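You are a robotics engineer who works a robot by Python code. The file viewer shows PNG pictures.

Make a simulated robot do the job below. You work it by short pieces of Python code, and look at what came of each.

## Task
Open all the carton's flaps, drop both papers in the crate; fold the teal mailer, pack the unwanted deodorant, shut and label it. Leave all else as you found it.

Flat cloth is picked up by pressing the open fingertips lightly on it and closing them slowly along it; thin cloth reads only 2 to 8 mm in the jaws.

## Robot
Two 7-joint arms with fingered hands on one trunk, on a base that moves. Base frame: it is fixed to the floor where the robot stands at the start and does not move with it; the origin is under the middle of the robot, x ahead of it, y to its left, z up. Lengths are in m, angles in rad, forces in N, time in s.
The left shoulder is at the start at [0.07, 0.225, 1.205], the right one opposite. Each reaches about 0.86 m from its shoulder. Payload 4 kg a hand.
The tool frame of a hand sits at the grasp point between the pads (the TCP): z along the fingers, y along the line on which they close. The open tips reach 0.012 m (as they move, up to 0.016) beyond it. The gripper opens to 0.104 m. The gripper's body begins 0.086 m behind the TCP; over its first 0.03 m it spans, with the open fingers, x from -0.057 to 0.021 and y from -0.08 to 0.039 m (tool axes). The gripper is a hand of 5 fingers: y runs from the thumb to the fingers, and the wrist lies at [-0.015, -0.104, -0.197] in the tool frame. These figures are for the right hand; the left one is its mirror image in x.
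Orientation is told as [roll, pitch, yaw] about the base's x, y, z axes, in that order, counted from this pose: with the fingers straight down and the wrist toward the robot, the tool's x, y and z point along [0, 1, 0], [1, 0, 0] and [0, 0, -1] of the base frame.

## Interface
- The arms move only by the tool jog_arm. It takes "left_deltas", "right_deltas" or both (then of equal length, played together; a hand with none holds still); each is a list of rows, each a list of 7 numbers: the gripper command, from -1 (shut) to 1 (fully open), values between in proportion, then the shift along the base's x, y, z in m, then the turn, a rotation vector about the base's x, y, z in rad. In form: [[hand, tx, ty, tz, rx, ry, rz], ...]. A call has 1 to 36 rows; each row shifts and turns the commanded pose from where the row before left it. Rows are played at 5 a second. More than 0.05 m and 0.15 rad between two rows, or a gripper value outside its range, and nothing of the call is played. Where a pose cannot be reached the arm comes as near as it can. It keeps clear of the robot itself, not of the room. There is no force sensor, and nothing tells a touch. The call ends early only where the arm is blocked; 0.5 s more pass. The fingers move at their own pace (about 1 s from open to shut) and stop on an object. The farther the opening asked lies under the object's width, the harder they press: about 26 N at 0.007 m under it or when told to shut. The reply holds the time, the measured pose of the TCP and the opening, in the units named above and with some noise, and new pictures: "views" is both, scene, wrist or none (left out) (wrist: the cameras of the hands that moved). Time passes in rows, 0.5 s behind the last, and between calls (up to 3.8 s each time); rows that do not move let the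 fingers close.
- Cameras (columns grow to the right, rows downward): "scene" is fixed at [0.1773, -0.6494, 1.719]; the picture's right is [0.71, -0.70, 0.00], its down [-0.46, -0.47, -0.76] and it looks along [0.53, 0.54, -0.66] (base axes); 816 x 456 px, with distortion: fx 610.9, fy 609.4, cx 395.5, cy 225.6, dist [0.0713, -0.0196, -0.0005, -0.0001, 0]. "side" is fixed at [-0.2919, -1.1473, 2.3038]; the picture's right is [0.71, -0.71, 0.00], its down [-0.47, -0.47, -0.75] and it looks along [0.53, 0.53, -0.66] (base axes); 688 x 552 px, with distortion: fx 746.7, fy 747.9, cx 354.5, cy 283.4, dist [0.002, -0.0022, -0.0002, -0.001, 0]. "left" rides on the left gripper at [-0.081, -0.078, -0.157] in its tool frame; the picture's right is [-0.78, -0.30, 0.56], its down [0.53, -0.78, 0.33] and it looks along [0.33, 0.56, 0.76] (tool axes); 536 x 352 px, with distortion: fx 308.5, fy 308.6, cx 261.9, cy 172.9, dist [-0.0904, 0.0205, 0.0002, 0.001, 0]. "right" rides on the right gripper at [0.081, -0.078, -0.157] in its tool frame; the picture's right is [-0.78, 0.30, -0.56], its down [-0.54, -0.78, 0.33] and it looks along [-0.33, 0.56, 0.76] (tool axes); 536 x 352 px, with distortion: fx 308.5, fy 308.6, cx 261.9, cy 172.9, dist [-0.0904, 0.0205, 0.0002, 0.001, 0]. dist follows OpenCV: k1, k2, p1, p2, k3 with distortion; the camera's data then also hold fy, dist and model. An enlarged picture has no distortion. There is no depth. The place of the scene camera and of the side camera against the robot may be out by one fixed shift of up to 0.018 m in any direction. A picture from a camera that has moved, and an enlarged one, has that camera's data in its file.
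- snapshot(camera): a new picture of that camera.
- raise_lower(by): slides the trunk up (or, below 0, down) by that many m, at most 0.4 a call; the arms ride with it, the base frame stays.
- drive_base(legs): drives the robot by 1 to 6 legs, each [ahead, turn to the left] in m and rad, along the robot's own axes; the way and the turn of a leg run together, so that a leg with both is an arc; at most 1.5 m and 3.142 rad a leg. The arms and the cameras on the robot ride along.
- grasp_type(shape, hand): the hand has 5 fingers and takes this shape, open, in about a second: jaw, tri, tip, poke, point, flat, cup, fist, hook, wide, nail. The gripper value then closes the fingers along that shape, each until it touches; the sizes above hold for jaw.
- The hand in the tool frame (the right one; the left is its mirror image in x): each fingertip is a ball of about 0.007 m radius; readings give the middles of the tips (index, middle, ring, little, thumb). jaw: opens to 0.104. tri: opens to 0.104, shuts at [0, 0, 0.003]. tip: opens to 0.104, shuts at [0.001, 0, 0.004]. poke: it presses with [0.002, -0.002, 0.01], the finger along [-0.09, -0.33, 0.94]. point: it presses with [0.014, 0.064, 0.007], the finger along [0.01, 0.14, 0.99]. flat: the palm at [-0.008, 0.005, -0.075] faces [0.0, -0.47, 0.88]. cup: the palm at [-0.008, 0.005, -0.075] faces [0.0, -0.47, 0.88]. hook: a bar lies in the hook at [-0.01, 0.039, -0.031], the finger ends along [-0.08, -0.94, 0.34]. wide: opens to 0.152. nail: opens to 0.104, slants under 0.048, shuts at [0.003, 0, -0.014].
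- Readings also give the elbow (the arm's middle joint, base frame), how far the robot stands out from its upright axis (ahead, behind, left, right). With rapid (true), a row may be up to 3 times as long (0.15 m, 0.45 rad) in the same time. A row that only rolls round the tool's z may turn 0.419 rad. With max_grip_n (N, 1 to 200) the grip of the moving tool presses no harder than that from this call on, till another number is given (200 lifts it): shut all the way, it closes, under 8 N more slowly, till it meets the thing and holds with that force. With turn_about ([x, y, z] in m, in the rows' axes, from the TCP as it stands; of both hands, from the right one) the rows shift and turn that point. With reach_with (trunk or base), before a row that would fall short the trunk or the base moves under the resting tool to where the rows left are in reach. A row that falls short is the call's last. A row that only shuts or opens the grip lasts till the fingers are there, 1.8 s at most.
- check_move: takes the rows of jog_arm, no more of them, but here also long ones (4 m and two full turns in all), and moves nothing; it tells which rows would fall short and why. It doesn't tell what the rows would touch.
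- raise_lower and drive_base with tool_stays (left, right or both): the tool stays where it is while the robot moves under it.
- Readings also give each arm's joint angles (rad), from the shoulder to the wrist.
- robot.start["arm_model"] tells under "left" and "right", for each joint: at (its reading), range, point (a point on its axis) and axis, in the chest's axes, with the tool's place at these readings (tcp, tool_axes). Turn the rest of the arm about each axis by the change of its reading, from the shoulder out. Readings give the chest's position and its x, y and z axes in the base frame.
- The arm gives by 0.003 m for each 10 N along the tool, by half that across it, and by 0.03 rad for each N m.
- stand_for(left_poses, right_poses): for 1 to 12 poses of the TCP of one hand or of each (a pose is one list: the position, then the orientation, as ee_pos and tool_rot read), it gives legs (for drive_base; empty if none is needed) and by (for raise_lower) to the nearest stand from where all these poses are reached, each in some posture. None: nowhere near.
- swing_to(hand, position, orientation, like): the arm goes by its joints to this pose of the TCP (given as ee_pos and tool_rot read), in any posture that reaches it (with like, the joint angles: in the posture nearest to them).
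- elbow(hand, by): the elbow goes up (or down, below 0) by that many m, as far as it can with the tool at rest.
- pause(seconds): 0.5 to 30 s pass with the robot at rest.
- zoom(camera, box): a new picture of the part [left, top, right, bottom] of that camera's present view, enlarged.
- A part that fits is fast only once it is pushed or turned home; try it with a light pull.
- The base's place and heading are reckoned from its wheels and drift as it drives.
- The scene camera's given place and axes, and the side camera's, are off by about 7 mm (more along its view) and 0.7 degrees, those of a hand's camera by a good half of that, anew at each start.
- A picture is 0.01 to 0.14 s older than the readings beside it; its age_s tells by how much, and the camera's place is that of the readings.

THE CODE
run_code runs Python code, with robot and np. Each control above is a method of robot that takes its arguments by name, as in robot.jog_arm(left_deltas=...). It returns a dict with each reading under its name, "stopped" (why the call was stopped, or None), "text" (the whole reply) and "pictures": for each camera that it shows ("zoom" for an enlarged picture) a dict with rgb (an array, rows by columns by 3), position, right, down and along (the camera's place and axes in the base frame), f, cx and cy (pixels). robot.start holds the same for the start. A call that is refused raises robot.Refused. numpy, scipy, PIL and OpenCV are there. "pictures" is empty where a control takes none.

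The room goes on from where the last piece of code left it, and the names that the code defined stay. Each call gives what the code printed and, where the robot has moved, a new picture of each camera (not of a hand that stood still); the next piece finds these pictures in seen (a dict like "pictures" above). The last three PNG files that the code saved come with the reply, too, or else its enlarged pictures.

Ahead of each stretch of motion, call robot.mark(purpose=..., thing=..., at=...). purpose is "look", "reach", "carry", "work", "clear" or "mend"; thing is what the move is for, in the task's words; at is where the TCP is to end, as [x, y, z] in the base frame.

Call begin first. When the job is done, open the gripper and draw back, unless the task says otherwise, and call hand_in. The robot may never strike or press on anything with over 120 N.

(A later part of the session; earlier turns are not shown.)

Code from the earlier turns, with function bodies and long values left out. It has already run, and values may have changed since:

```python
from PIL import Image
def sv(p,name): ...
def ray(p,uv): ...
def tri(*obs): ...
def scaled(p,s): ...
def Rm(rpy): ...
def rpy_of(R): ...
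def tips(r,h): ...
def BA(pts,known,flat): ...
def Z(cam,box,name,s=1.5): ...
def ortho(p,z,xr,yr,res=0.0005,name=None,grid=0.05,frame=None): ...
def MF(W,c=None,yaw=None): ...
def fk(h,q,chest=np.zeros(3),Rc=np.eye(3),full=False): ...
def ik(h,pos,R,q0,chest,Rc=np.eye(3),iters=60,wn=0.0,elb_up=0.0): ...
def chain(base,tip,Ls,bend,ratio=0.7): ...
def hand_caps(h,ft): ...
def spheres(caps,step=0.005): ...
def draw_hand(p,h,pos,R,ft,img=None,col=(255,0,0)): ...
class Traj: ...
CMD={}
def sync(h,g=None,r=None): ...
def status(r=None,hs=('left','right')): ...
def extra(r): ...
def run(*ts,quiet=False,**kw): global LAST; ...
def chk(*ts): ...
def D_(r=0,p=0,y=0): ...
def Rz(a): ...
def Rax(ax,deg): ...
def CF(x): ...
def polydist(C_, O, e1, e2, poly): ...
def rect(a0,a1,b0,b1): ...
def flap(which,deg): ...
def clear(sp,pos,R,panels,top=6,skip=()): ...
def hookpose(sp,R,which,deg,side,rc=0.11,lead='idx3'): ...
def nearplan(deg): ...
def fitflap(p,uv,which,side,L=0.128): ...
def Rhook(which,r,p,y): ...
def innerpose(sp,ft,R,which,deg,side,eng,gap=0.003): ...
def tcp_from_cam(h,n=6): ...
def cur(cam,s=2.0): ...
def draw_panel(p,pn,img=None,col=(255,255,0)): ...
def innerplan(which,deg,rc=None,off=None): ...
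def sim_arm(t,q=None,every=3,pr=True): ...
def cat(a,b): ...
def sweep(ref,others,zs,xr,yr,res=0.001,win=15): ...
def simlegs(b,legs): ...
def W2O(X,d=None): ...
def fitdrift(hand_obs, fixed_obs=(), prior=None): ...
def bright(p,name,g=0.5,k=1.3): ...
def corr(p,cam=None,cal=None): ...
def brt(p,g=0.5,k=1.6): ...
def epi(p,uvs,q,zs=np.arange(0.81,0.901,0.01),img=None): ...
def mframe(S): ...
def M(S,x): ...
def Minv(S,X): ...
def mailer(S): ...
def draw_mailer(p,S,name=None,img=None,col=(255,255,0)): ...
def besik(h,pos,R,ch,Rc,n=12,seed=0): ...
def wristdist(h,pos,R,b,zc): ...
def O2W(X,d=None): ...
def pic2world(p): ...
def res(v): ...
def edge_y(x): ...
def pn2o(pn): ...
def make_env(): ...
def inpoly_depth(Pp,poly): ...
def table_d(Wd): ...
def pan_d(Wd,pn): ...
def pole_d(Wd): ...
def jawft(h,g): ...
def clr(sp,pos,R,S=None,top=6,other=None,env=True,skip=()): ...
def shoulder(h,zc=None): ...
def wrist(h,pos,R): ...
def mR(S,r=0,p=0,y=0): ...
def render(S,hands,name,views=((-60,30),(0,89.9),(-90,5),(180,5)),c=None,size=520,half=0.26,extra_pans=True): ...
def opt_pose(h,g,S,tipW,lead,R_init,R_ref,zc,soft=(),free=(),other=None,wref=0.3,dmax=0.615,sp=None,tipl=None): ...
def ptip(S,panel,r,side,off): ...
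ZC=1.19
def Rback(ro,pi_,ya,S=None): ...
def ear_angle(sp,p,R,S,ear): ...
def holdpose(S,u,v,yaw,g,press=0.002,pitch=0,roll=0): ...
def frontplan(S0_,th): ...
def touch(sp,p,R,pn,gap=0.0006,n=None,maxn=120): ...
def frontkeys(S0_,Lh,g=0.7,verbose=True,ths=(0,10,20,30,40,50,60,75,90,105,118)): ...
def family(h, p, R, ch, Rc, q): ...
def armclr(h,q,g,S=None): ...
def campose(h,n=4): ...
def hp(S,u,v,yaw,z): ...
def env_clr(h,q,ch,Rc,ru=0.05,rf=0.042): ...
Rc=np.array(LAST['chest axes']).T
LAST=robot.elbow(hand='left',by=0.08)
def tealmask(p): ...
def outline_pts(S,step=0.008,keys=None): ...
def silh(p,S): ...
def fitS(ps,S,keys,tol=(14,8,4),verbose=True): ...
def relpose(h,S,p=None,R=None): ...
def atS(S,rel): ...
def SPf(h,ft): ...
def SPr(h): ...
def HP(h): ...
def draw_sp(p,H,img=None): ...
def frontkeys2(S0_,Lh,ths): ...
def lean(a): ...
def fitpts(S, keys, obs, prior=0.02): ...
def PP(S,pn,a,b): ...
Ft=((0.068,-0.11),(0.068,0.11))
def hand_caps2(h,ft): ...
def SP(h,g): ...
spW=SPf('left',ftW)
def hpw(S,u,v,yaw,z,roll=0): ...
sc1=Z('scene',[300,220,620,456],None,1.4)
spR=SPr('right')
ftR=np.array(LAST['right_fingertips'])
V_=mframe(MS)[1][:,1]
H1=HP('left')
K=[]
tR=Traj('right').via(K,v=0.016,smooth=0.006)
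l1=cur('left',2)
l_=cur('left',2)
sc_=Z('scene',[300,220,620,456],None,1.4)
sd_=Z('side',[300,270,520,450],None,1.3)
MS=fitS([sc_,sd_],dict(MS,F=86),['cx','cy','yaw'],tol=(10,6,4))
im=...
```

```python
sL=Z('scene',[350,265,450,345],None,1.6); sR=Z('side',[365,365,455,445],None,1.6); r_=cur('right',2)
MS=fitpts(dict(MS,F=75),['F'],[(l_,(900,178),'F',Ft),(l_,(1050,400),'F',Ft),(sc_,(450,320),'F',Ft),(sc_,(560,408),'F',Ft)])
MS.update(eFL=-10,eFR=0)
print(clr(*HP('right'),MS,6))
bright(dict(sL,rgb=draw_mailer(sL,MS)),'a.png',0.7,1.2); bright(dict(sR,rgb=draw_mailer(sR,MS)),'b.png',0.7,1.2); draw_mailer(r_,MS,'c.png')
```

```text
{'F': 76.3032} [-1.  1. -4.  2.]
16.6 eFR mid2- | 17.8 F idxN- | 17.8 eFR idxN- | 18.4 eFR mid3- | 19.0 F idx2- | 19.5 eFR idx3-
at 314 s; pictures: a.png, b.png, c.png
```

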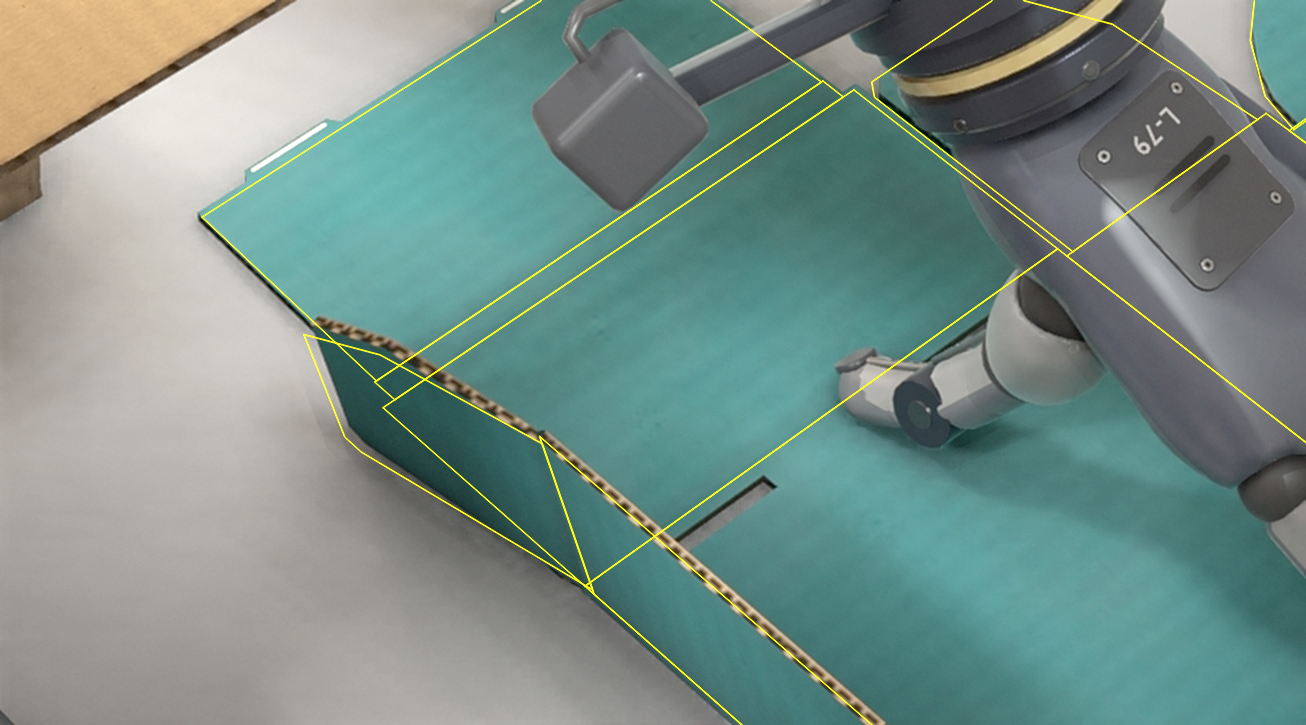

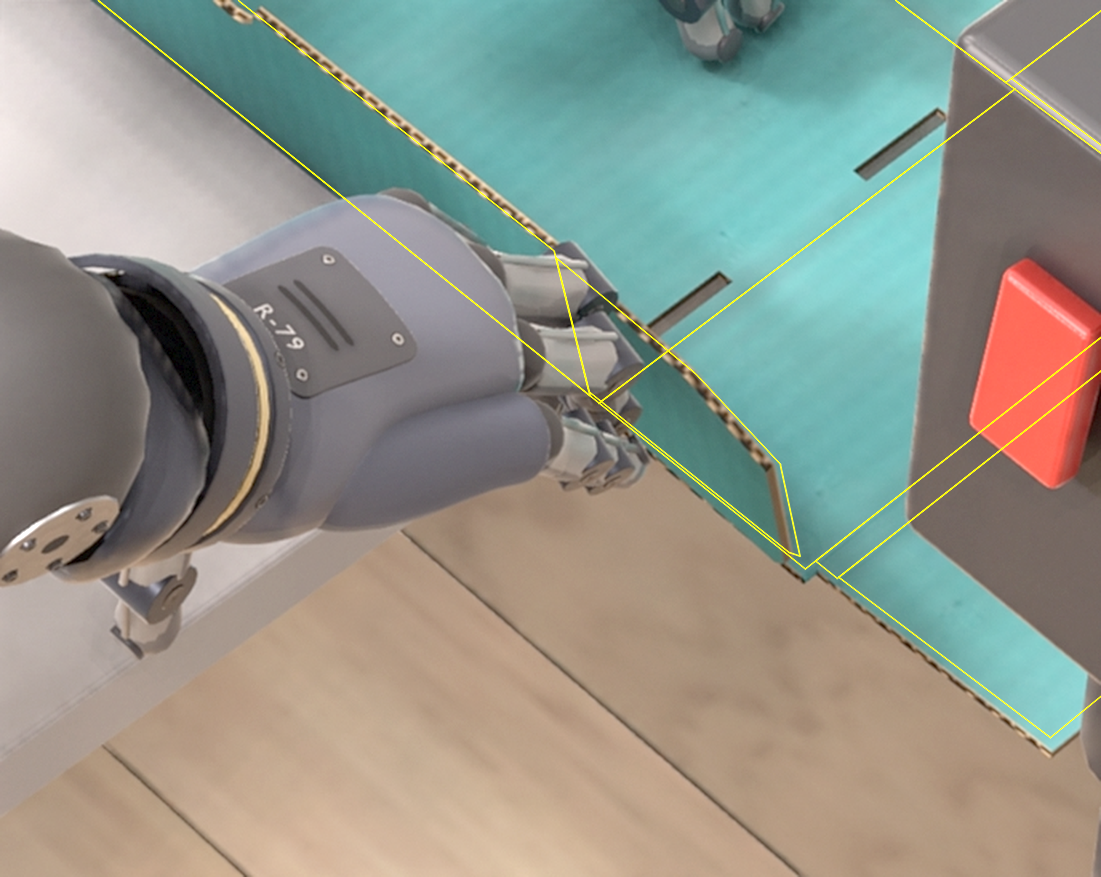

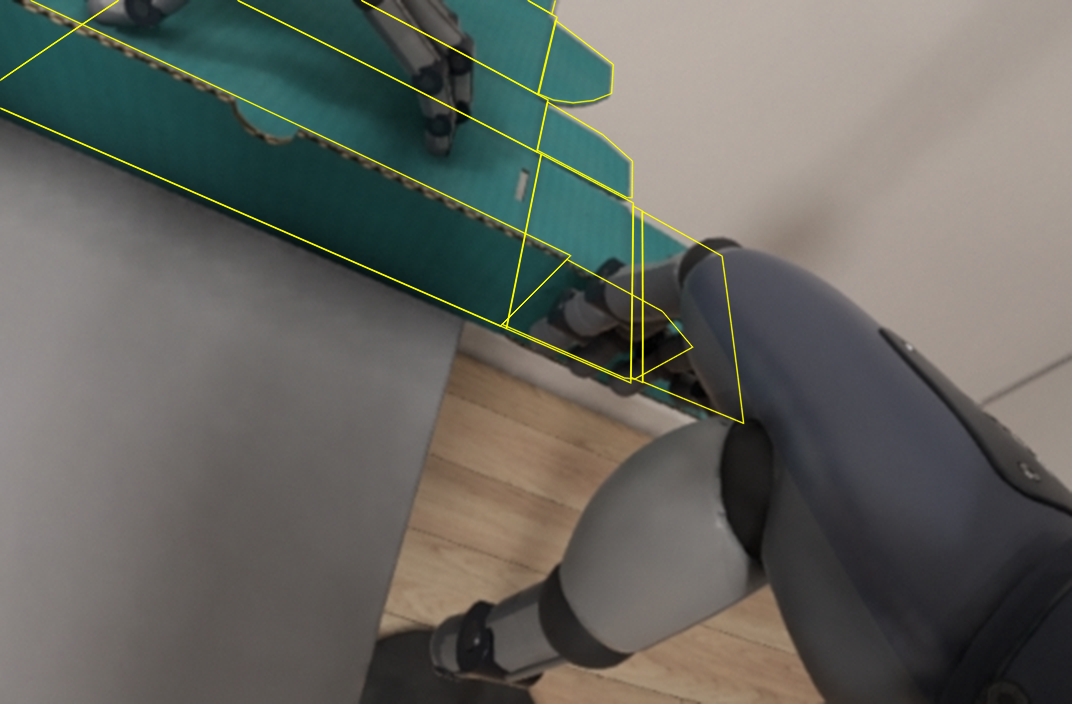

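```python
MS.update(eFL=-7,eFR=-2,R=-2.5,R2=0)
spR=SP('right',0.7); ftR=jawft('right',0.7); H1=HP('left')
def earkey(h,S,ear,phi,R,sp,tip,d=0.046,hh=0.04,gap=0.002):
    S=dict(S,**{ear:phi}); pn=mailer(S)[ear]; n=np.cross(pn[1],pn[2])
    X=pn[0]+pn[1]*d+pn[2]*np.sign(pn[3][-1][1])*hh-n*0.03
    return touch(sp,X-R@tip,R,pn,gap),S
K=[]
for phi,ya,ro,pit,d in ((0,4,10,-8,0.04),(25,8,10,-7,0.045),(50,14,10,-6,0.048),(75,20,10,-5,0.05),(100,24,10,-4,0.05),(120,27,10,-4,0.05)):
    R=mframe(MS)[1]@Rz(np.radians(ya))@Rax([1,0,0],ro)@D_(0,pit,0)
    p,S=earkey('right',MS,'eFR',phi,R,spR,ftR[0],d,0.036,0.002 if phi else 0.008); K.append((p,R,0.7)); print(phi,p,Minv(MS,p+R@ftR[0]).round(3),clr(spR,p,R,S,7,other=H1))
tR=Traj('right').via(K,v=0.018,smooth=0.008); chk(tR); o=sim_arm(tR,every=3)
```

```text
0 [ 0.6198 -0.3705  0.7756] [-0.106 -0.153  0.029] 7.5 eFR mid2- | 8.1 eFR ring2- | 9.8 eFR mid3- | 9.9 eFR ring3- | 11.1 eFR idx2- | 12.9 eFR idx3- | 13.4 eFR mid1-
25 [ 0.6498 -0.3815  0.7837] [-0.076 -0.159  0.036] 1.8 eFR idx2- | 3.6 eFR idx3- | 4.7 eFR idxN- | 4.9 eFR mid2- | 6.7 eFR mid3- | 10.6 eFR idx1- | 11.5 eFR midN-
50 [ 0.6731 -0.3811  0.7899] [-0.055 -0.153  0.042] 1.5 eFR idx2- | 3.0 eFR idxN- | 3.3 eFR idx3- | 9.9 eFR mid2- | 11.7 eFR mid3- | 12.4 eFR idx1- | 14.2 eFR midN-
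75 [ 0.6918 -0.3698  0.7947] [-0.038 -0.136  0.046] 1.6 eFR idx2- | 2.0 eFR idxN- | 3.0 eFR idx3- | 13.8 eFR idx1- | 14.2 eFR mid2- | 16.0 eFR mid3- | 16.2 eFR midN-
100 [ 0.6993 -0.3509  0.7969] [-0.033 -0.114  0.047] 2.0 eFR idx3- | 2.4 eFR idx2- | 2.4 eFR idxN- | 14.4 eFR idx1- | 17.9 eFR mid3- | 18.1 eFR mid2- | 18.2 eFR midN-
120 [ 0.6983 -0.3352  0.7962] [-0.036 -0.096  0.046] 1.5 eFR idx3- | 3.3 eFR idx2- | 3.6 eFR idxN- | 14.5 eFR idx1- | 17.5 eFR mid3- | 19.0 eFR midN- | 19.9 eFR mid2-
check(11 rows, step 1): every row is in reach
right fingertips at the last pose, as now bent (base frame): [[0.743, -0.308, 0.796], [0.751, -0.322, 0.793], [0.758, -0.338, 0.794], [0.763, -0.354, 0.808], [0.651, -0.357, 0.789]]
right 0 [ 0.611 -0.325  0.798] [-0.83  0.33  0.55  2.3   0.9  -0.83 -0.16] 0.0 [ 0.171 -0.27   0.97 ]
right 3 [ 0.618 -0.362  0.78 ] [-0.81  0.52  0.56  2.11  1.16 -0.8  -0.35] 0.0 [ 0.189 -0.329  0.987]
right 6 [ 0.658 -0.381  0.786] [-0.68  0.7   0.51  1.98  1.3  -0.87 -0.43] 0.0 [ 0.237 -0.38   0.99 ]
right 9 [ 0.696 -0.359  0.796] [-0.48  0.86  0.33  1.9   1.39 -0.96 -0.5 ] 0.0 [ 0.293 -0.419  0.997]
right 11 [ 0.698 -0.335  0.796] [-0.44  0.88  0.27  1.93  1.38 -0.98 -0.51] 0.0001 [ 0.302 -0.422  0.997]
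at 314 s; pictures: scene, side
```

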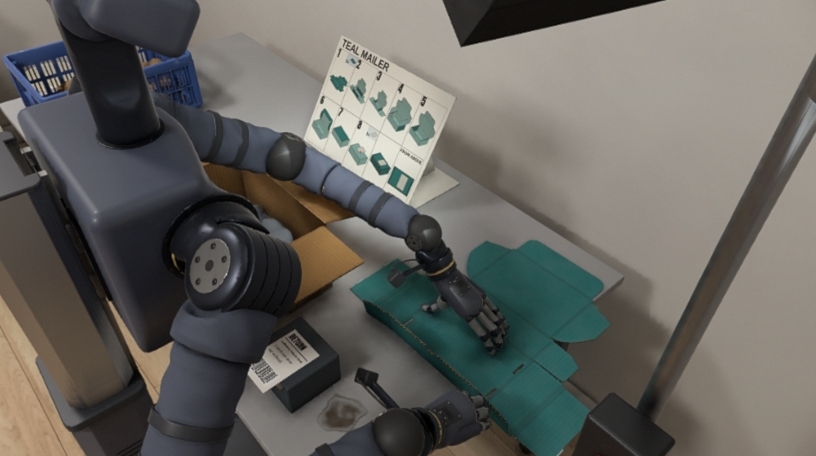

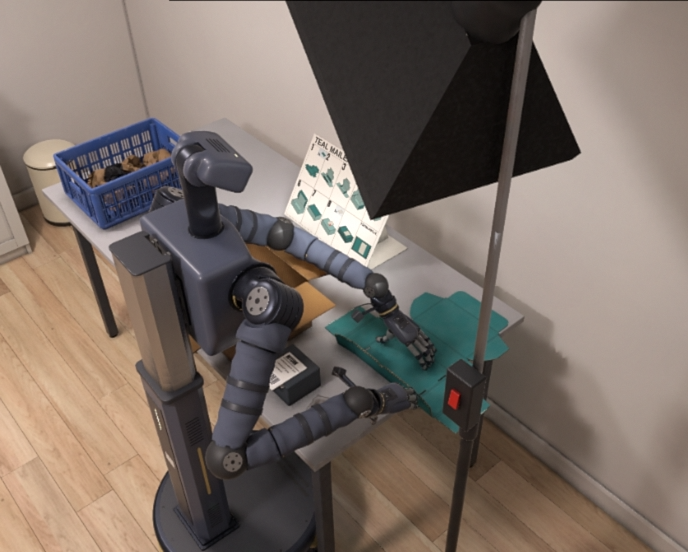

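```python
print(min(round((pole_d(p+spR[0]@R.T)-spR[1]).min(),3) for p,R in zip(tR.p,tR.R)))
robot.mark(purpose='work',thing='teal mailer (fold in the front right ear)',at=[float(x) for x in tR.p[-1]])
run(tR); s1=Z('side',[375,350,465,440],None,1.4); r1=cur('right',2); l1=cur('left',2)
pr=K[3][0]+[0.012,-0.018,0.03]
robot.mark(purpose='clear',thing='teal mailer (front right ear)',at=[float(x) for x in pr])
run(Traj('right').via([(K[3][0]+[0.004,-0.006,0.008],K[4][1],0.7),(pr,K[3][1],0.7)],v=0.022,smooth=0.008))
r_=cur('right',2); l_=cur('left',2); sd_=Z('side',[375,350,465,440],None,1.4)
draw_mailer(r1,dict(MS,eFR=120),'a.png'); draw_mailer(r_,dict(MS,eFR=75),'b.png'); draw_mailer(l_,dict(MS,eFR=75),'c.png')
```

```text
0.018
TEXT: ["right joints allow a turn about the tool's z of: [1.92, -2.967]"]
t 317.0 stopped None chest [0.3445, 0.0577, 1.1917] base [0.3462, 0.0575, -0.084]
  right jaw pos [0.7006, -0.3358, 0.7972] rpy [10.  -3.6 24.8] gap 0.0877 err mm [ 2.3 -0.6  1. ] deg [-0.2  0.3 -0.2]
    q [-0.436, 0.878, 0.265, 1.93, 1.377, -0.991, -0.494] elbow [0.3072, -0.4234, 0.9971]
TEXT: ["right joints allow a turn about the tool's z of: [1.92, -2.793]"]
t 319.4 stopped None chest [0.3445, 0.0578, 1.1916] base [0.3462, 0.0575, -0.084]
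  right jaw pos [0.7055, -0.3872, 0.8258] rpy [10.  -4.5 17.6] gap 0.087 err mm [1.7 0.6 1.1] deg [-0.2  0.4 -0.2]
    q [-0.482, 0.901, 0.419, 1.885, 1.433, -1.012, -0.466] elbow [0.3009, -0.4304, 1.0079]
at 320 s; pictures: scene, right, side, a.png, b.png, c.png
```

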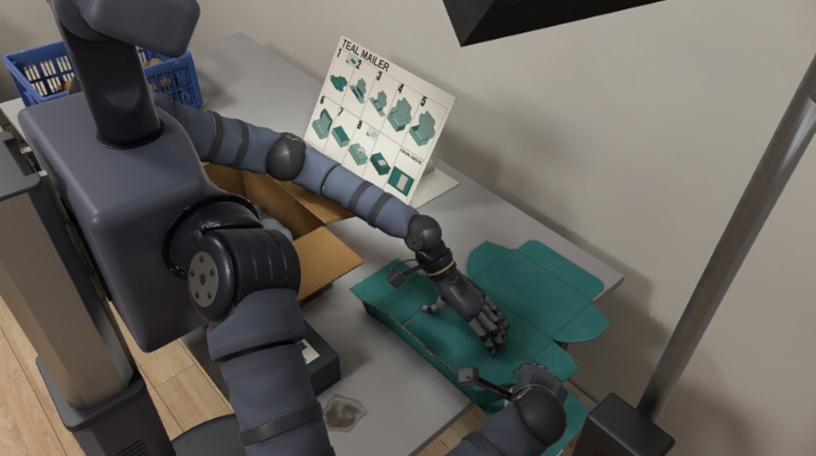

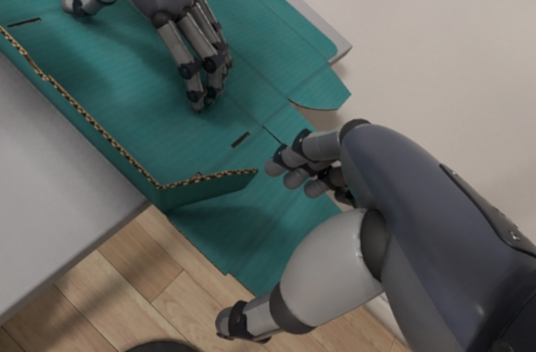

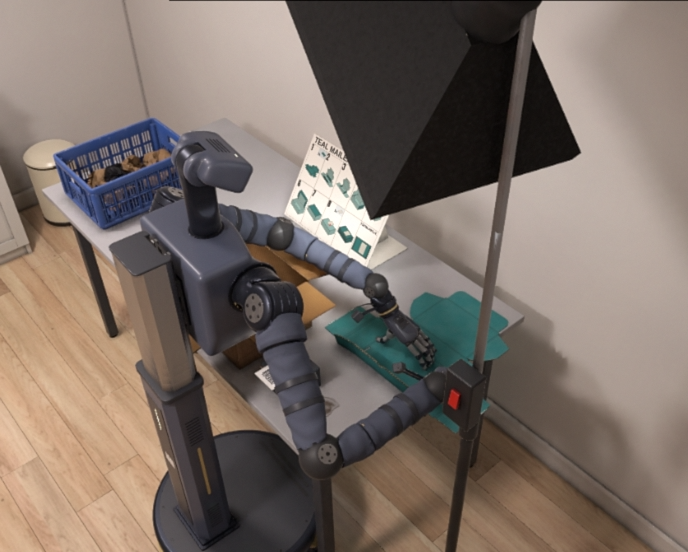

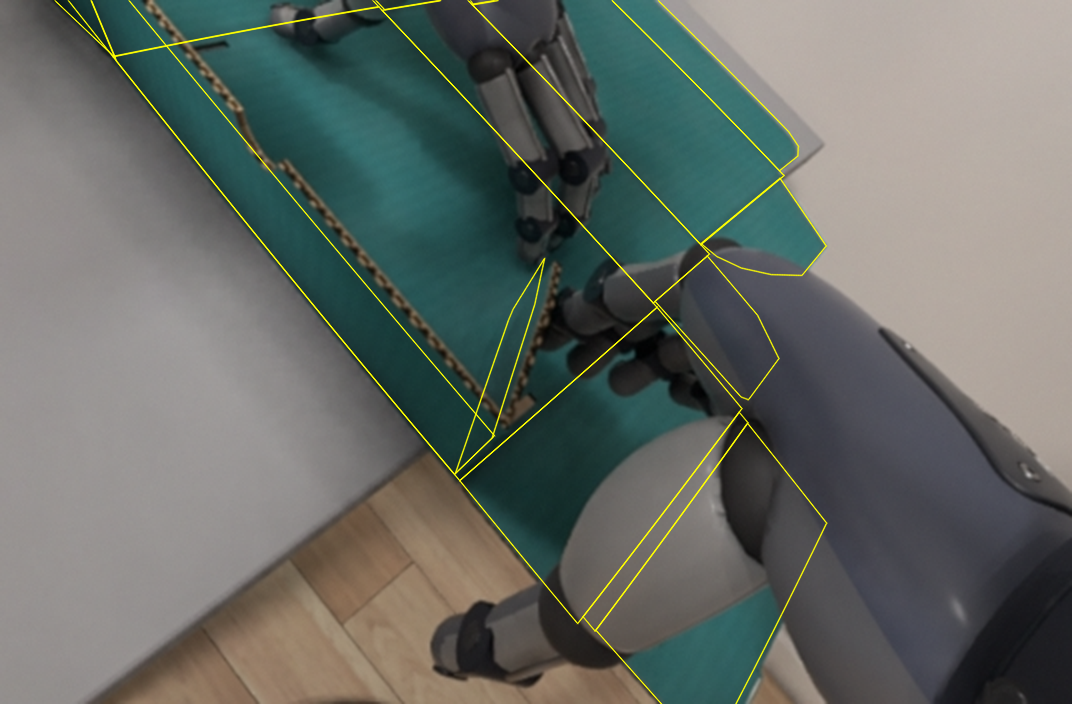

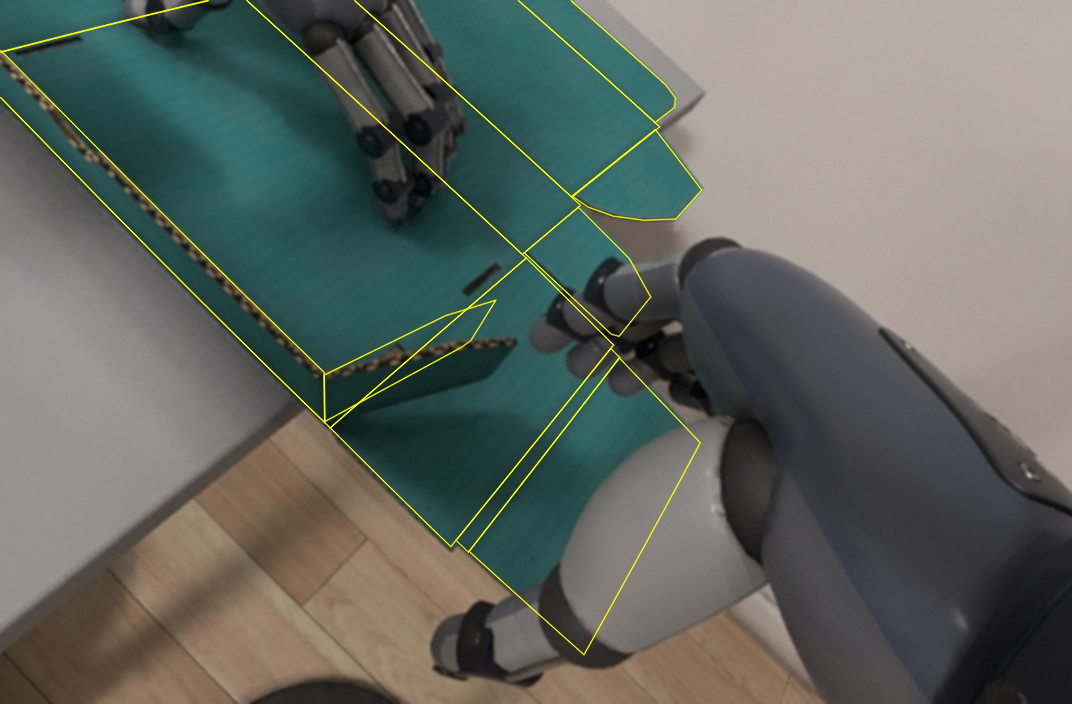

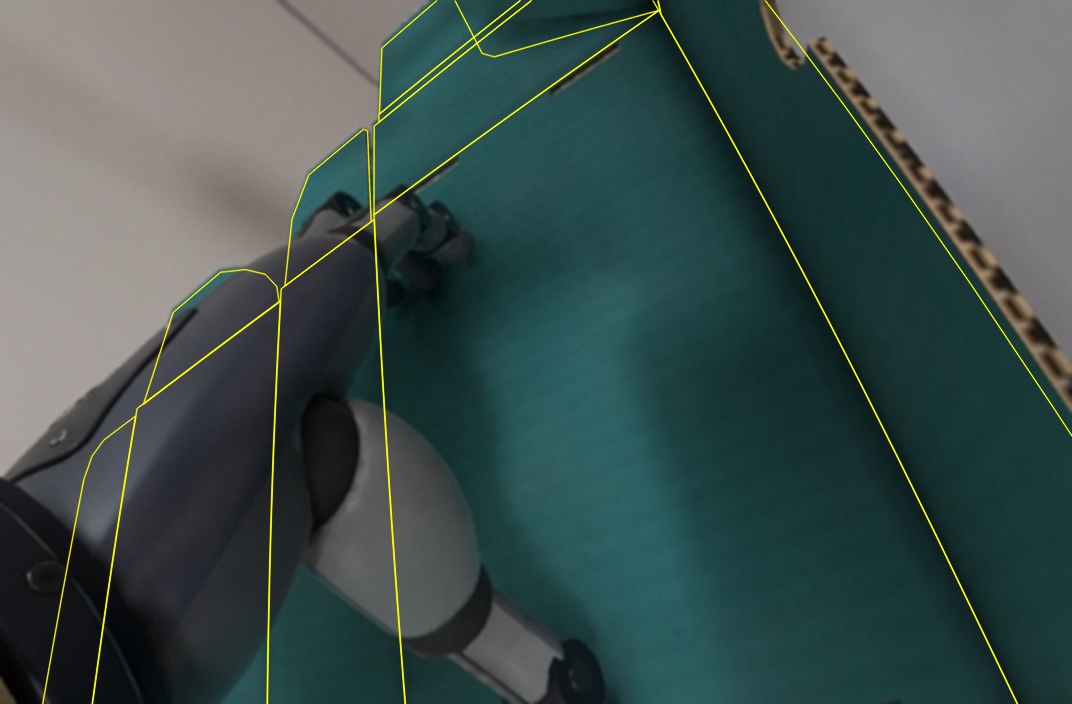

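```python
MS=fitpts(dict(MS,eFR=62),['F','eFR'],[(l_,(900,155),'F',Ft),(l_,(1050,372),'F',Ft),(r_,(200,255),'F',Ft),(r_,(324,374),'F',(0.068,-0.1125)),(r_,(515,342),'eFR',(0.07,0.049))])
S2=dict(MS,eFR=73,cx=0.765,cy=-0.220,yaw=-2.5)
pH2,RH2=hpw(S2,-0.036,0.02,-88,0.7368); H2=(spW,pH2+[0,0,0.0075],RH2)
print(clr(*H2,dict(S2,B=135,lid=-45),8,skip=('base','table','R','L')))
U_,V_,N_=mframe(S2)[1].T
def backplan(S2,H2,g,ths,Rinit,rs,vs,verbose=True,dmax=0.618):
    out=[]; R=Rinit; sp=SP('right',g); V_=mframe(S2)[1][:,1]
    for th,r,v in zip(ths,rs,vs):
        S=dict(S2,B=th,lid=-max(0,th-92)); tipW=ptip(S,'B',r,V_*v,0.0092)
        p,R,c=opt_pose('right',g,S,tipW,'idx3',R,R,ZC,soft=('B',),free=('eBR',),other=H2,wref=0.5,sp=sp,dmax=dmax)
        out.append((th,p,R))
        if verbose: print(th,p.round(3),np.degrees(rpy_of(R)).round(),round(c,2),'reach',round(np.linalg.norm(wrist('right',p,R)-shoulder('right',ZC)),3),'ear',ear_angle(sp,p,R,S,'eBR'),clr(sp,p,R,S,6,other=H2,skip=('eBR',)))
    return out
ths=[0,8,16,30,45,60,80,100,118,135]
BK=backplan(S2,H2,0.5,ths,D_(52,22,-2),[0.044]*10,np.interp(ths,[0,16,45,100],[-0.110,-0.109,-0.100,-0.094]))
```

```text
{'F': 74.7589, 'eFR': 60.5145} [-3. -0.  3. -5.  2. -0.  0.]
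0.7 lid palm+ | 3.6 lid lit1+ | 3.9 B lit2+ | 3.9 lid lit2+ | 6.0 B lit3+ | 6.0 lid lit3+ | 7.2 wL wrist+ | 8.2 B lit1+
0 [ 0.834 -0.339  0.757] [57. 23. -3.] 0.0 reach 0.587 ear None -1.2 B idx3- | 0.5 B idx2- | 9.9 R2 palm+ | 10.8 table idxN+ | 10.9 B idxN- | 12.2 wR idx2-
8 [ 0.835 -0.338  0.764] [60. 24. -3.] 0.0 reach 0.588 ear None -0.7 B idx3- | 0.8 B idx2- | 10.3 table idxN+ | 11.2 R2 palm+ | 11.4 B idxN- | 11.7 wR idx2-
16 [ 0.835 -0.338  0.77 ] [61. 24. -3.] 0.0 reach 0.587 ear None -0.3 B idx3- | 1.0 B idx2- | 9.8 table idxN+ | 10.9 wR idx2- | 11.8 table idx3+ | 11.9 B idxN-
30 [ 0.834 -0.335  0.782] [66. 27.  0.] 0.0 reach 0.596 ear 26 0.5 B idx2- | 0.9 B idx3- | 9.5 wR idx2- | 10.0 B mid3- | 10.3 table idxN+ | 10.7 table midN+
45 [ 0.829 -0.33   0.793] [66. 27.  0.] 0.0 reach 0.585 ear 24 1.2 B idx2- | 1.2 B idx3- | 6.4 B mid3- | 8.3 wR idx1- | 8.3 wR idx2- | 9.5 table midN+
60 [ 0.822 -0.328  0.802] [66. 27.  0.] 0.0 reach 0.574 ear 18 1.2 B idx3- | 2.3 B mid3- | 3.3 B idx2- | 4.9 B ring3- | 7.0 R lit3+ | 7.8 B mid2-
80 [ 0.807 -0.33   0.801] [66. 15.  5.] 0.01 reach 0.575 ear 12 0.8 B mid3- | 1.2 B idx3- | 2.1 B ring3- | 5.5 B idx2- | 6.6 R lit3+ | 7.6 B mid2-
100 [ 0.797 -0.342  0.797] [61.  5. 25.] 0.02 reach 0.618 ear 0 0.8 B mid3- | 1.2 B idx3- | 3.7 B ring3- | 5.0 eFR thN- | 5.8 eFR th3- | 6.6 B midN-
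118 [ 0.787 -0.346  0.788] [50. -5. 31.] 0.01 reach 0.608 ear 0 0.7 B mid3- | 1.2 B idx3- | 4.1 B ring3- | 5.2 B midN- | 7.2 B idxN- | 7.9 eFR th3-
135 [ 0.779 -0.349  0.778] [ 38. -12.  38.] 0.01 reach 0.591 ear 0 0.7 B mid3- | 1.2 B idx3- | 3.9 B midN- | 4.5 B ring3- | 5.9 B idxN- | 6.9 R thN+
at 320 s; pictures: none, as the robot has not moved
```

```python
za=Z('scene',[560,360,700,456],None,1.0); zb=Z('side',[430,345,505,445],None,1.2); sv(za,'a.png'); sv(zb,'b.png')
ims=[]
for k in (0,4,9):
    th,p,R=BK[k]; S=dict(S2,B=th,lid=-max(0,th-92),eBR=45 if k==0 else 22)
    ims.append(render(S,[(SP('right',0.5),p,R),H2],None,views=((-60,30),(0,89.9),(-90,5),(180,15)),c=[0.8,-0.27,0.84],size=400,half=0.2))
Image.fromarray(np.vstack(ims)).save('c.png')
```

```text
at 325 s; pictures: a.png, b.png, c.png
```

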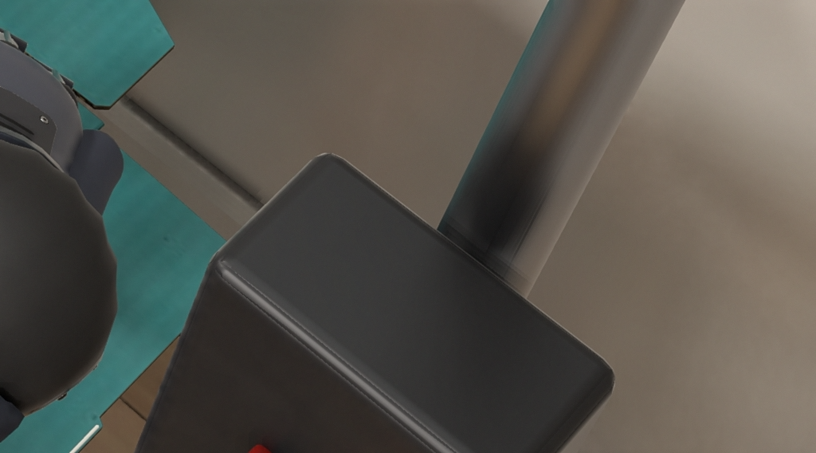

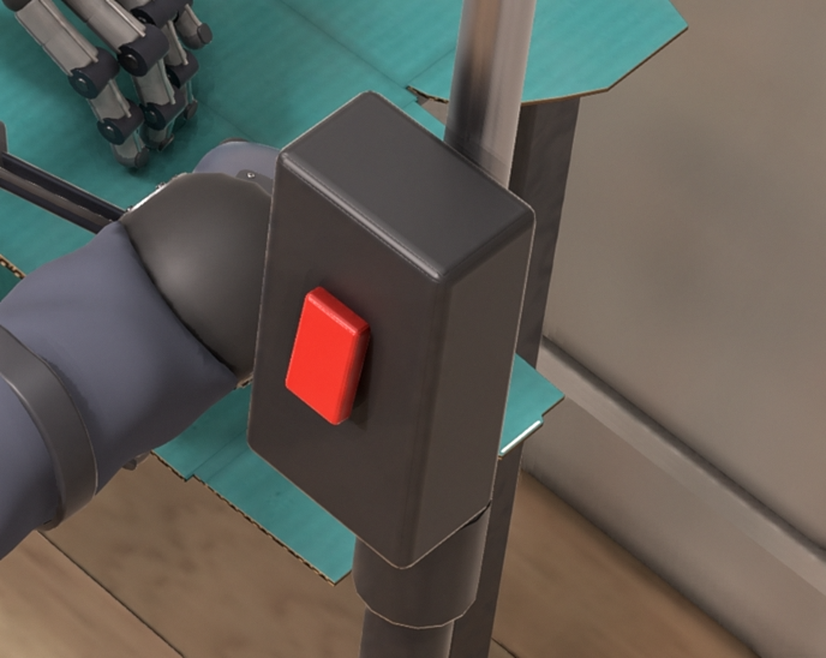

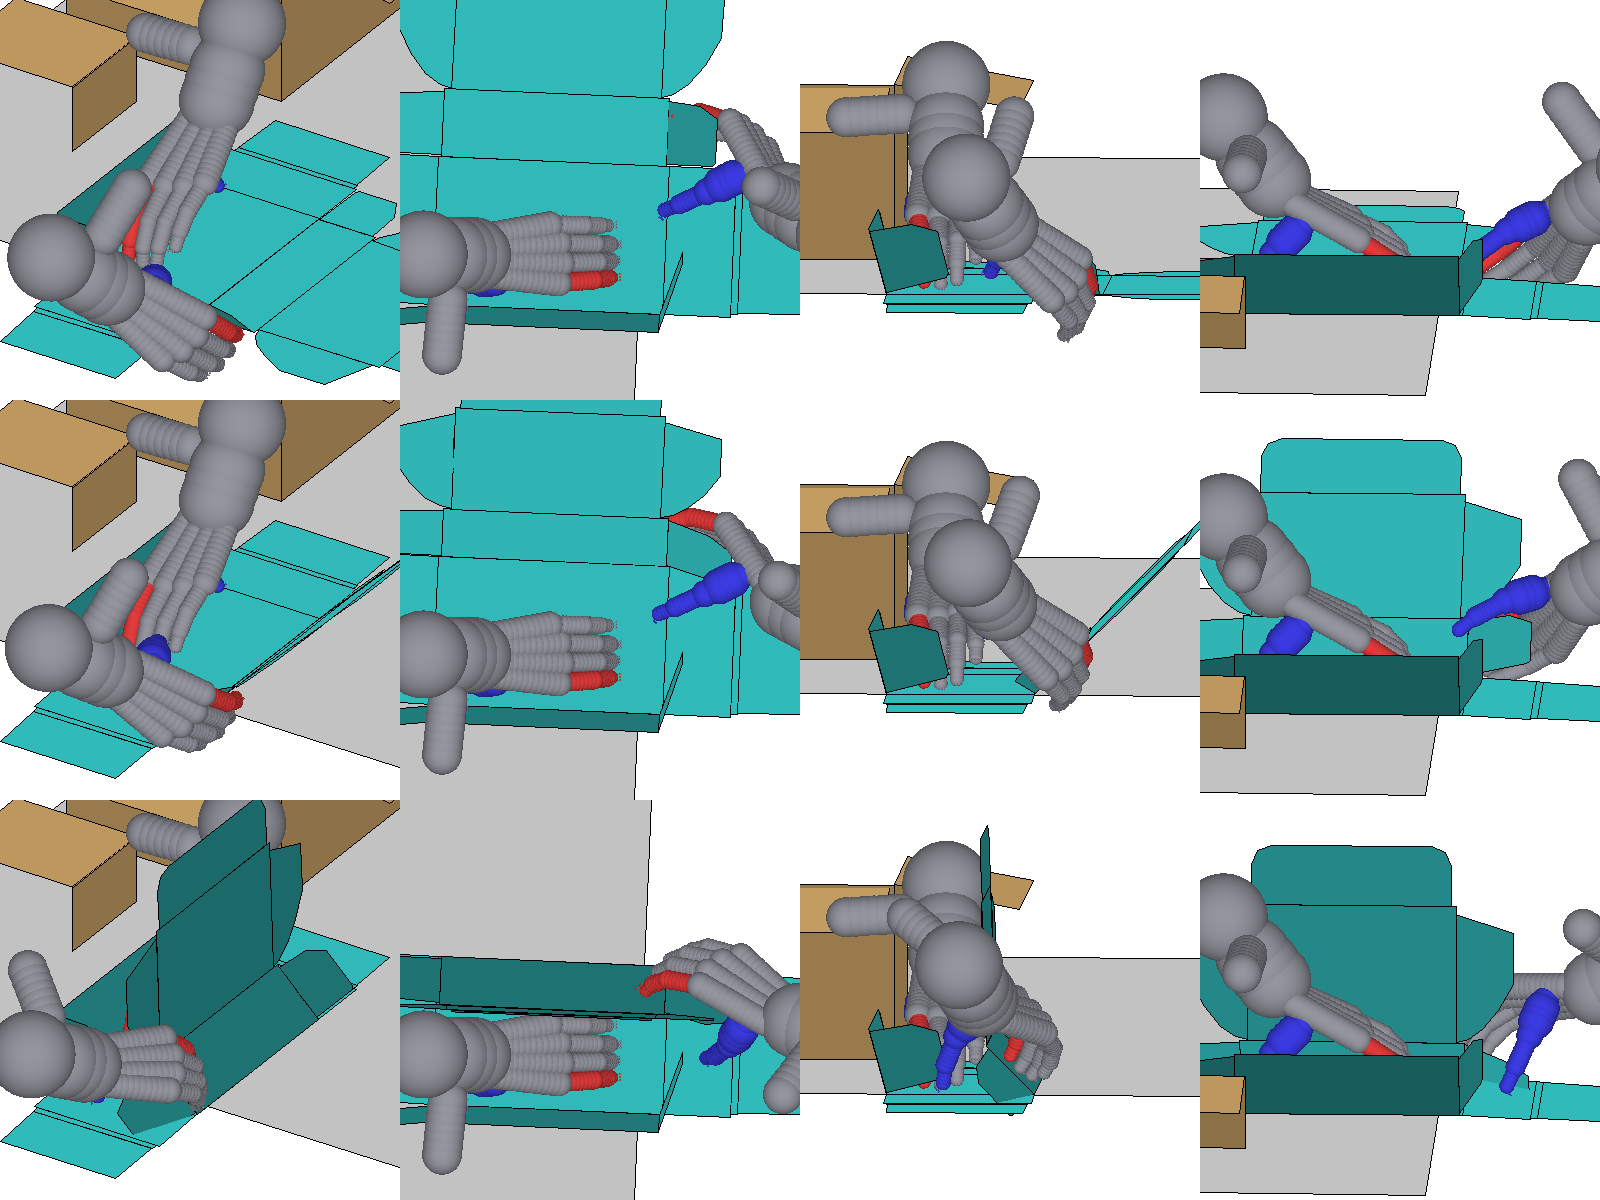

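```python
for a,b in (((328,152),(372,90)),((212,262),(279,156)),((617,375),(537,210))): print(tri((za,a),(zb,b)))
Xfl=tri((za,(212,262)),(zb,(279,156)))[0]
o_,d_=ray(zb,(247,443)); tt=((Xfl-o_)[:2]@d_[:2])/(d_[:2]@d_[:2]); print(o_+tt*d_)
for a,b in (((617,0),(500,0)),):
    oa,da=ray(za,a); ob,db=ray(zb,b); A=np.array([da[:2],-db[:2]]).T; t_=np.linalg.solve(A,(ob-oa)[:2]); print('pole',oa+t_[0]*da)
```

```text
(array([ 0.5761, -0.5477,  1.186 ]), [0.0003, 0.0003])
(array([ 0.5361, -0.5455,  1.1854]), [0.0002, 0.0002])
(array([ 0.5709, -0.6151,  1.1899]), [0.0008, 0.0008])
[ 0.5361 -0.5454  1.0494]
pole [ 0.5865 -0.5817  1.2635]
at 325 s; pictures: none, as the robot has not moved
```

```python
def pole_d(Wd):
    a=np.hypot(Wd[:,0]-0.587,Wd[:,1]+0.580)-0.019
    e=np.abs(Wd-[0.552,-0.580,1.118])-[0.026,0.037,0.071]; b=np.linalg.norm(np.maximum(e,0),axis=1)+np.minimum(e.max(1),0)
    return np.minimum(a,b)
def armclr(h,q,ch=None):
    ch=np.array(LAST['chest position']) if ch is None else ch; p,R,pt,ax=fk(h,q,ch,np.array(LAST['chest axes']).T,True)
    A=np.vstack([np.linspace(pt[1],pt[3],14),np.linspace(pt[3],pt[5],14)]); return int((pole_d(A)-0.04).min()*1000),int((table_d(A)-0.04).min()*1000)
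def approach_back(S2,H2,g=0.5):
    sp=SP('right',g); out=[]; R=D_(42,22,-5)
    for nm,u,v,z,ear,Rref in (('A',0.112,-0.199,-0.020,0,D_(42,22,-5)),('A2',0.112,-0.178,-0.012,8,D_(46,22,-5)),('B',0.114,-0.155,0.010,32,D_(52,22,-4)),('B2',0.116,-0.130,0.000,42,D_(56,23,-3))):
        S=dict(S2,eBR=ear); p,R,c=opt_pose('right',g,S,M(S2,[u,v,z]),'idx3',Rref,Rref,ZC,soft=('eBR','B'),free=('eBR',) if nm!='A' else (),other=H2,wref=0.5,sp=sp,dmax=0.625)
        out.append((nm,p,R)); print(nm,p.round(3),np.degrees(rpy_of(R)).round(),round(c,2),'reach',round(np.linalg.norm(wrist('right',p,R)-shoulder('right',ZC)),3),'ear',ear_angle(sp,p,R,S2,'eBR'),clr(sp,p,R,S,6,other=H2))
    return out
AK=approach_back(S2,H2)
ch=np.array(LAST['chest position'])
for nm,p,R in AK[:1]+[BK[0],BK[4],BK[7],BK[9]]:
    q,e1,e2,el=ik('right',p,R,np.array([0.3,0.9,-0.2,0.9,1.0,-0.5,0.0]),ch,Rc,iters=100); print(nm,q.round(2),round(e1,4),el.round(3),armclr('right',q))
    print('    ',[(e.round(2).tolist(),armclr('right',qq)[0]) for i,qq,e in family('right',p,R,ch,Rc,q)[::4] if abs(i)<13])
```

```text
A [ 0.825 -0.427  0.747] [42. 22. -5.] 0.0 reach 0.608 ear 0 7.0 R2 th3+ | 9.5 R1 th3+ | 9.9 R2 thN+ | 12.8 R1 thN+ | 13.9 R th3+ | 17.1 R thN+
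A2 [ 0.825 -0.405  0.755] [46. 22. -5.] 0.0 reach 0.598 ear 4 3.8 eBR idx2- | 6.2 eBR idx3- | 13.7 R th3+ | 14.4 R1 th3+ | 14.8 eBR idx1+ | 16.7 R thN+
B [ 0.828 -0.383  0.776] [52. 22. -4.] 0.0 reach 0.589 ear 32 1.3 eBR idx2- | 4.3 eBR idx1- | 5.3 eBR idx3- | 11.9 eBR idxN- | 19.6 eBR mid2- | 20.1 eBR mid1-
B2 [ 0.831 -0.359  0.766] [56. 23. -3.] 0.0 reach 0.59 ear 38 3.7 eBR idx3- | 4.7 eBR idx2- | 5.8 eBR idx1- | 7.7 eBR idxN- | 8.8 B idxN- | 9.5 B idx3-
A [ 0.52  0.79 -0.28  0.77  1.56 -1.29 -0.2 ] 0.0 [ 0.508 -0.414  0.997] (45, 230)
     [([0.6, -0.31, 0.97], 101), ([0.56, -0.34, 0.96], 83), ([0.52, -0.38, 0.97], 60), ([0.51, -0.43, 1.02], 37), ([0.52, -0.45, 1.06], 29), ([0.54, -0.45, 1.09], 24)]
0 [ 0.38  0.72 -0.22  0.95  1.68 -1.26 -0.01] 0.0 [ 0.488 -0.395  0.966] (74, 189)
     [([0.61, -0.25, 0.95], 130), ([0.56, -0.28, 0.93], 120), ([0.51, -0.34, 0.93], 99), ([0.49, -0.41, 0.98], 69), ([0.5, -0.44, 1.03], 54), ([0.52, -0.45, 1.07], 41)]
45 [ 0.39  0.73 -0.19  0.97  1.76 -1.36  0.09] 0.0 [ 0.489 -0.399  0.97 ] (69, 198)
     [([0.62, -0.25, 0.96], 128), ([0.56, -0.29, 0.93], 117), ([0.51, -0.34, 0.93], 95), ([0.49, -0.41, 0.98], 63), ([0.5, -0.44, 1.03], 48), ([0.52, -0.46, 1.07], 33)]
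100 [-0.31  0.9  -0.2   1.91  1.   -0.5   0.  ] 0.1202 [ 0.328 -0.423  0.987] (154, 118)
     []
135 [-0.1   1.07 -0.31  1.97  1.   -0.54  0.25] 0.0954 [ 0.373 -0.458  1.027] (100, 183)
     []
at 325 s; pictures: none, as the robot has not moved
```

```python
spR=SP('right',0.7); ftR=jawft('right',0.7); H1=HP('left'); K=[]
for phi,ya,ro,pit,d in ((68,20,10,-5,0.042),(95,24,9,-4,0.045),(118,28,8,-3,0.050),(140,32,8,-2,0.055)):
    R=mframe(MS)[1]@Rz(np.radians(ya))@Rax([1,0,0],ro)@D_(0,pit,0)
    p,S=earkey('right',dict(MS,F=78),'eFR',phi,R,spR,ftR[0],d,0.034,0.002 if phi>70 else 0.005); K.append((p,R,0.7)); print(phi,p,Minv(MS,p+R@ftR[0]).round(3),clr(spR,p,R,S,7,other=H1))
t1=Traj('right').via(K,v=0.018,smooth=0.008)
t2=Traj('right',[t1.p[-1],t1.R[-1],0.7]).via([(K[2][0]+[0.006,-0.004,0.008],K[2][1],0.7),(K[1][0]+[0.012,-0.018,0.045],K[1][1],0.7),(np.array([0.775,-0.385,0.855]),D_(25,10,8),0.55),(AK[0][1]+[0,-0.003,0.045],AK[0][2],0.5),(AK[0][1]+[0,-0.003,0.018],AK[0][2],0.5)],v=0.035,smooth=0.015)
tL=Traj('left').hold(2).by([-0.018,-0.008,0],R=Rz(np.radians(-1.2))@CMD['left'][1],n=3)
tL.via([(tL.p[-1]+[-0.003,0,0.018],None,1),(pH2+[0.005,0,0.021],RH2,1),(pH2+[0,0,0.012],RH2,1)],v=0.03,smooth=0.008,ease=(True,False)).to(pH2,n=2)
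print(len(t1),len(t2),len(tL)); tt=cat(t1,t2); o=sim_arm(tt,pr=False)
for i in range(len(t2)+1):
    j=min(i,len(tL)); print(i,t2.p[i].round(3),armclr('right',o[len(t1)+i][0]),clr(SP('right',t2.g[i]),t2.p[i],t2.R[i],dict(MS,eFR=74) if i<4 else S2,3,other=(spW,tL.p[j],tL.R[j])))
oL=sim_arm(tL,pr=False); print([env_clr('left',q,ch,Rc) for q,e in oL]); chk(tL); chk(tt)
```

```text
68 [ 0.6817 -0.3752  0.7892] [-0.048 -0.142  0.04 ] 4.7 eFR idx2- | 5.2 eFR idxN- | 6.5 eFR idx3- | 12.3 eFR idx1- | 15.8 eFR mid2- | 17.6 eFR mid3- | 18.3 eFR midN-
95 [ 0.6959 -0.3557  0.7927] [-0.036 -0.119  0.043] 1.7 eFR idx2- | 2.0 eFR idx3- | 2.1 eFR idxN- | 10.6 eFR idx1- | 16.9 eFR mid2- | 17.7 eFR mid3- | 17.7 eFR midN-
118 [ 0.7013 -0.3383  0.7943] [-0.033 -0.098  0.043] 2.0 eFR idx3- | 2.9 eFR idx2- | 3.9 eFR idxN- | 12.4 eFR idx1- | 18.3 eFR mid3- | 19.7 eFR mid2- | 19.8 eFR midN-
140 [ 0.6983 -0.3202  0.794 ] [-0.039 -0.077  0.042] 2.0 eFR idx3- | 4.1 eFR idx2- | 5.9 eFR idxN- | 14.2 eFR idx1- | 17.2 eFR mid3- | 20.3 eFR midN- | 20.6 eFR mid2-
8 12 11
0 [ 0.698 -0.32   0.794] (98, 217) 4.0 eFR lit3+ | 4.4 eFR lit2+ | 14.8 eFR ring2+
1 [ 0.704 -0.335  0.8  ] (89, 226) 1.5 eFR ring3+ | 3.7 eFR ring2+ | 6.9 eFR lit3-
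2 [ 0.708 -0.358  0.82 ] (67, 252) -3.5 eFR mid3- | 3.9 eFR idx3+ | 5.2 eFR midN+
3 [ 0.713 -0.374  0.838] (48, 263) 15.3 eFR idx3- | 17.3 eFR idxN+ | 21.4 eFR mid3-
4 [ 0.73  -0.377  0.843] (40, 273) 38.4 eFR idx3+
5 [ 0.747 -0.38   0.848] (33, 280) 
6 [ 0.765 -0.383  0.852] (28, 282) 
7 [ 0.78  -0.39   0.848] (26, 275) 
8 [ 0.792 -0.401  0.833] (28, 263) 
9 [ 0.805 -0.412  0.817] (31, 253) 33.2 eBR midN+ | 35.4 eBR ringN+ | 36.9 eBR mid3+
10 [ 0.817 -0.423  0.801] (32, 245) 23.6 eBR midN+ | 26.1 eBR idxN+ | 26.8 eBR mid3+
11 [ 0.824 -0.429  0.779] (38, 237) 12.4 eBR idxN+ | 14.9 eBR idx3+ | 22.4 eBR midN-
12 [ 0.825 -0.43   0.765] (41, 232) 11.6 eBR idx3- | 12.9 eBR idxN- | 20.7 eBR idx2+
[(21, 'flapFar'), (21, 'flapFar'), (21, 'flapFar'), (20, 'flapFar'), (19, 'flapFar'), (19, 'flapFar'), (26, 'flapFar'), (29, 'flapFar'), (28, 'flapFar'), (20, 'flapFar'), (16, 'flapFar'), (12, 'flapFar')]
check(11 rows, step 1): every row is in reach
left fingertips at the last pose, as now bent (base frame): [[0.722, -0.279, 0.752], [0.739, -0.281, 0.75], [0.755, -0.282, 0.754], [0.774, -0.276, 0.775], [0.73, -0.113, 0.753]]
check(20 rows, step 1): every row is in reach
right fingertips at the last pose, as now bent (base frame): [[0.873, -0.426, 0.746], [0.868, -0.439, 0.736], [0.865, -0.454, 0.728], [0.863, -0.475, 0.73], [0.776, -0.423, 0.783]]
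at 329 s; pictures: scene, side
```

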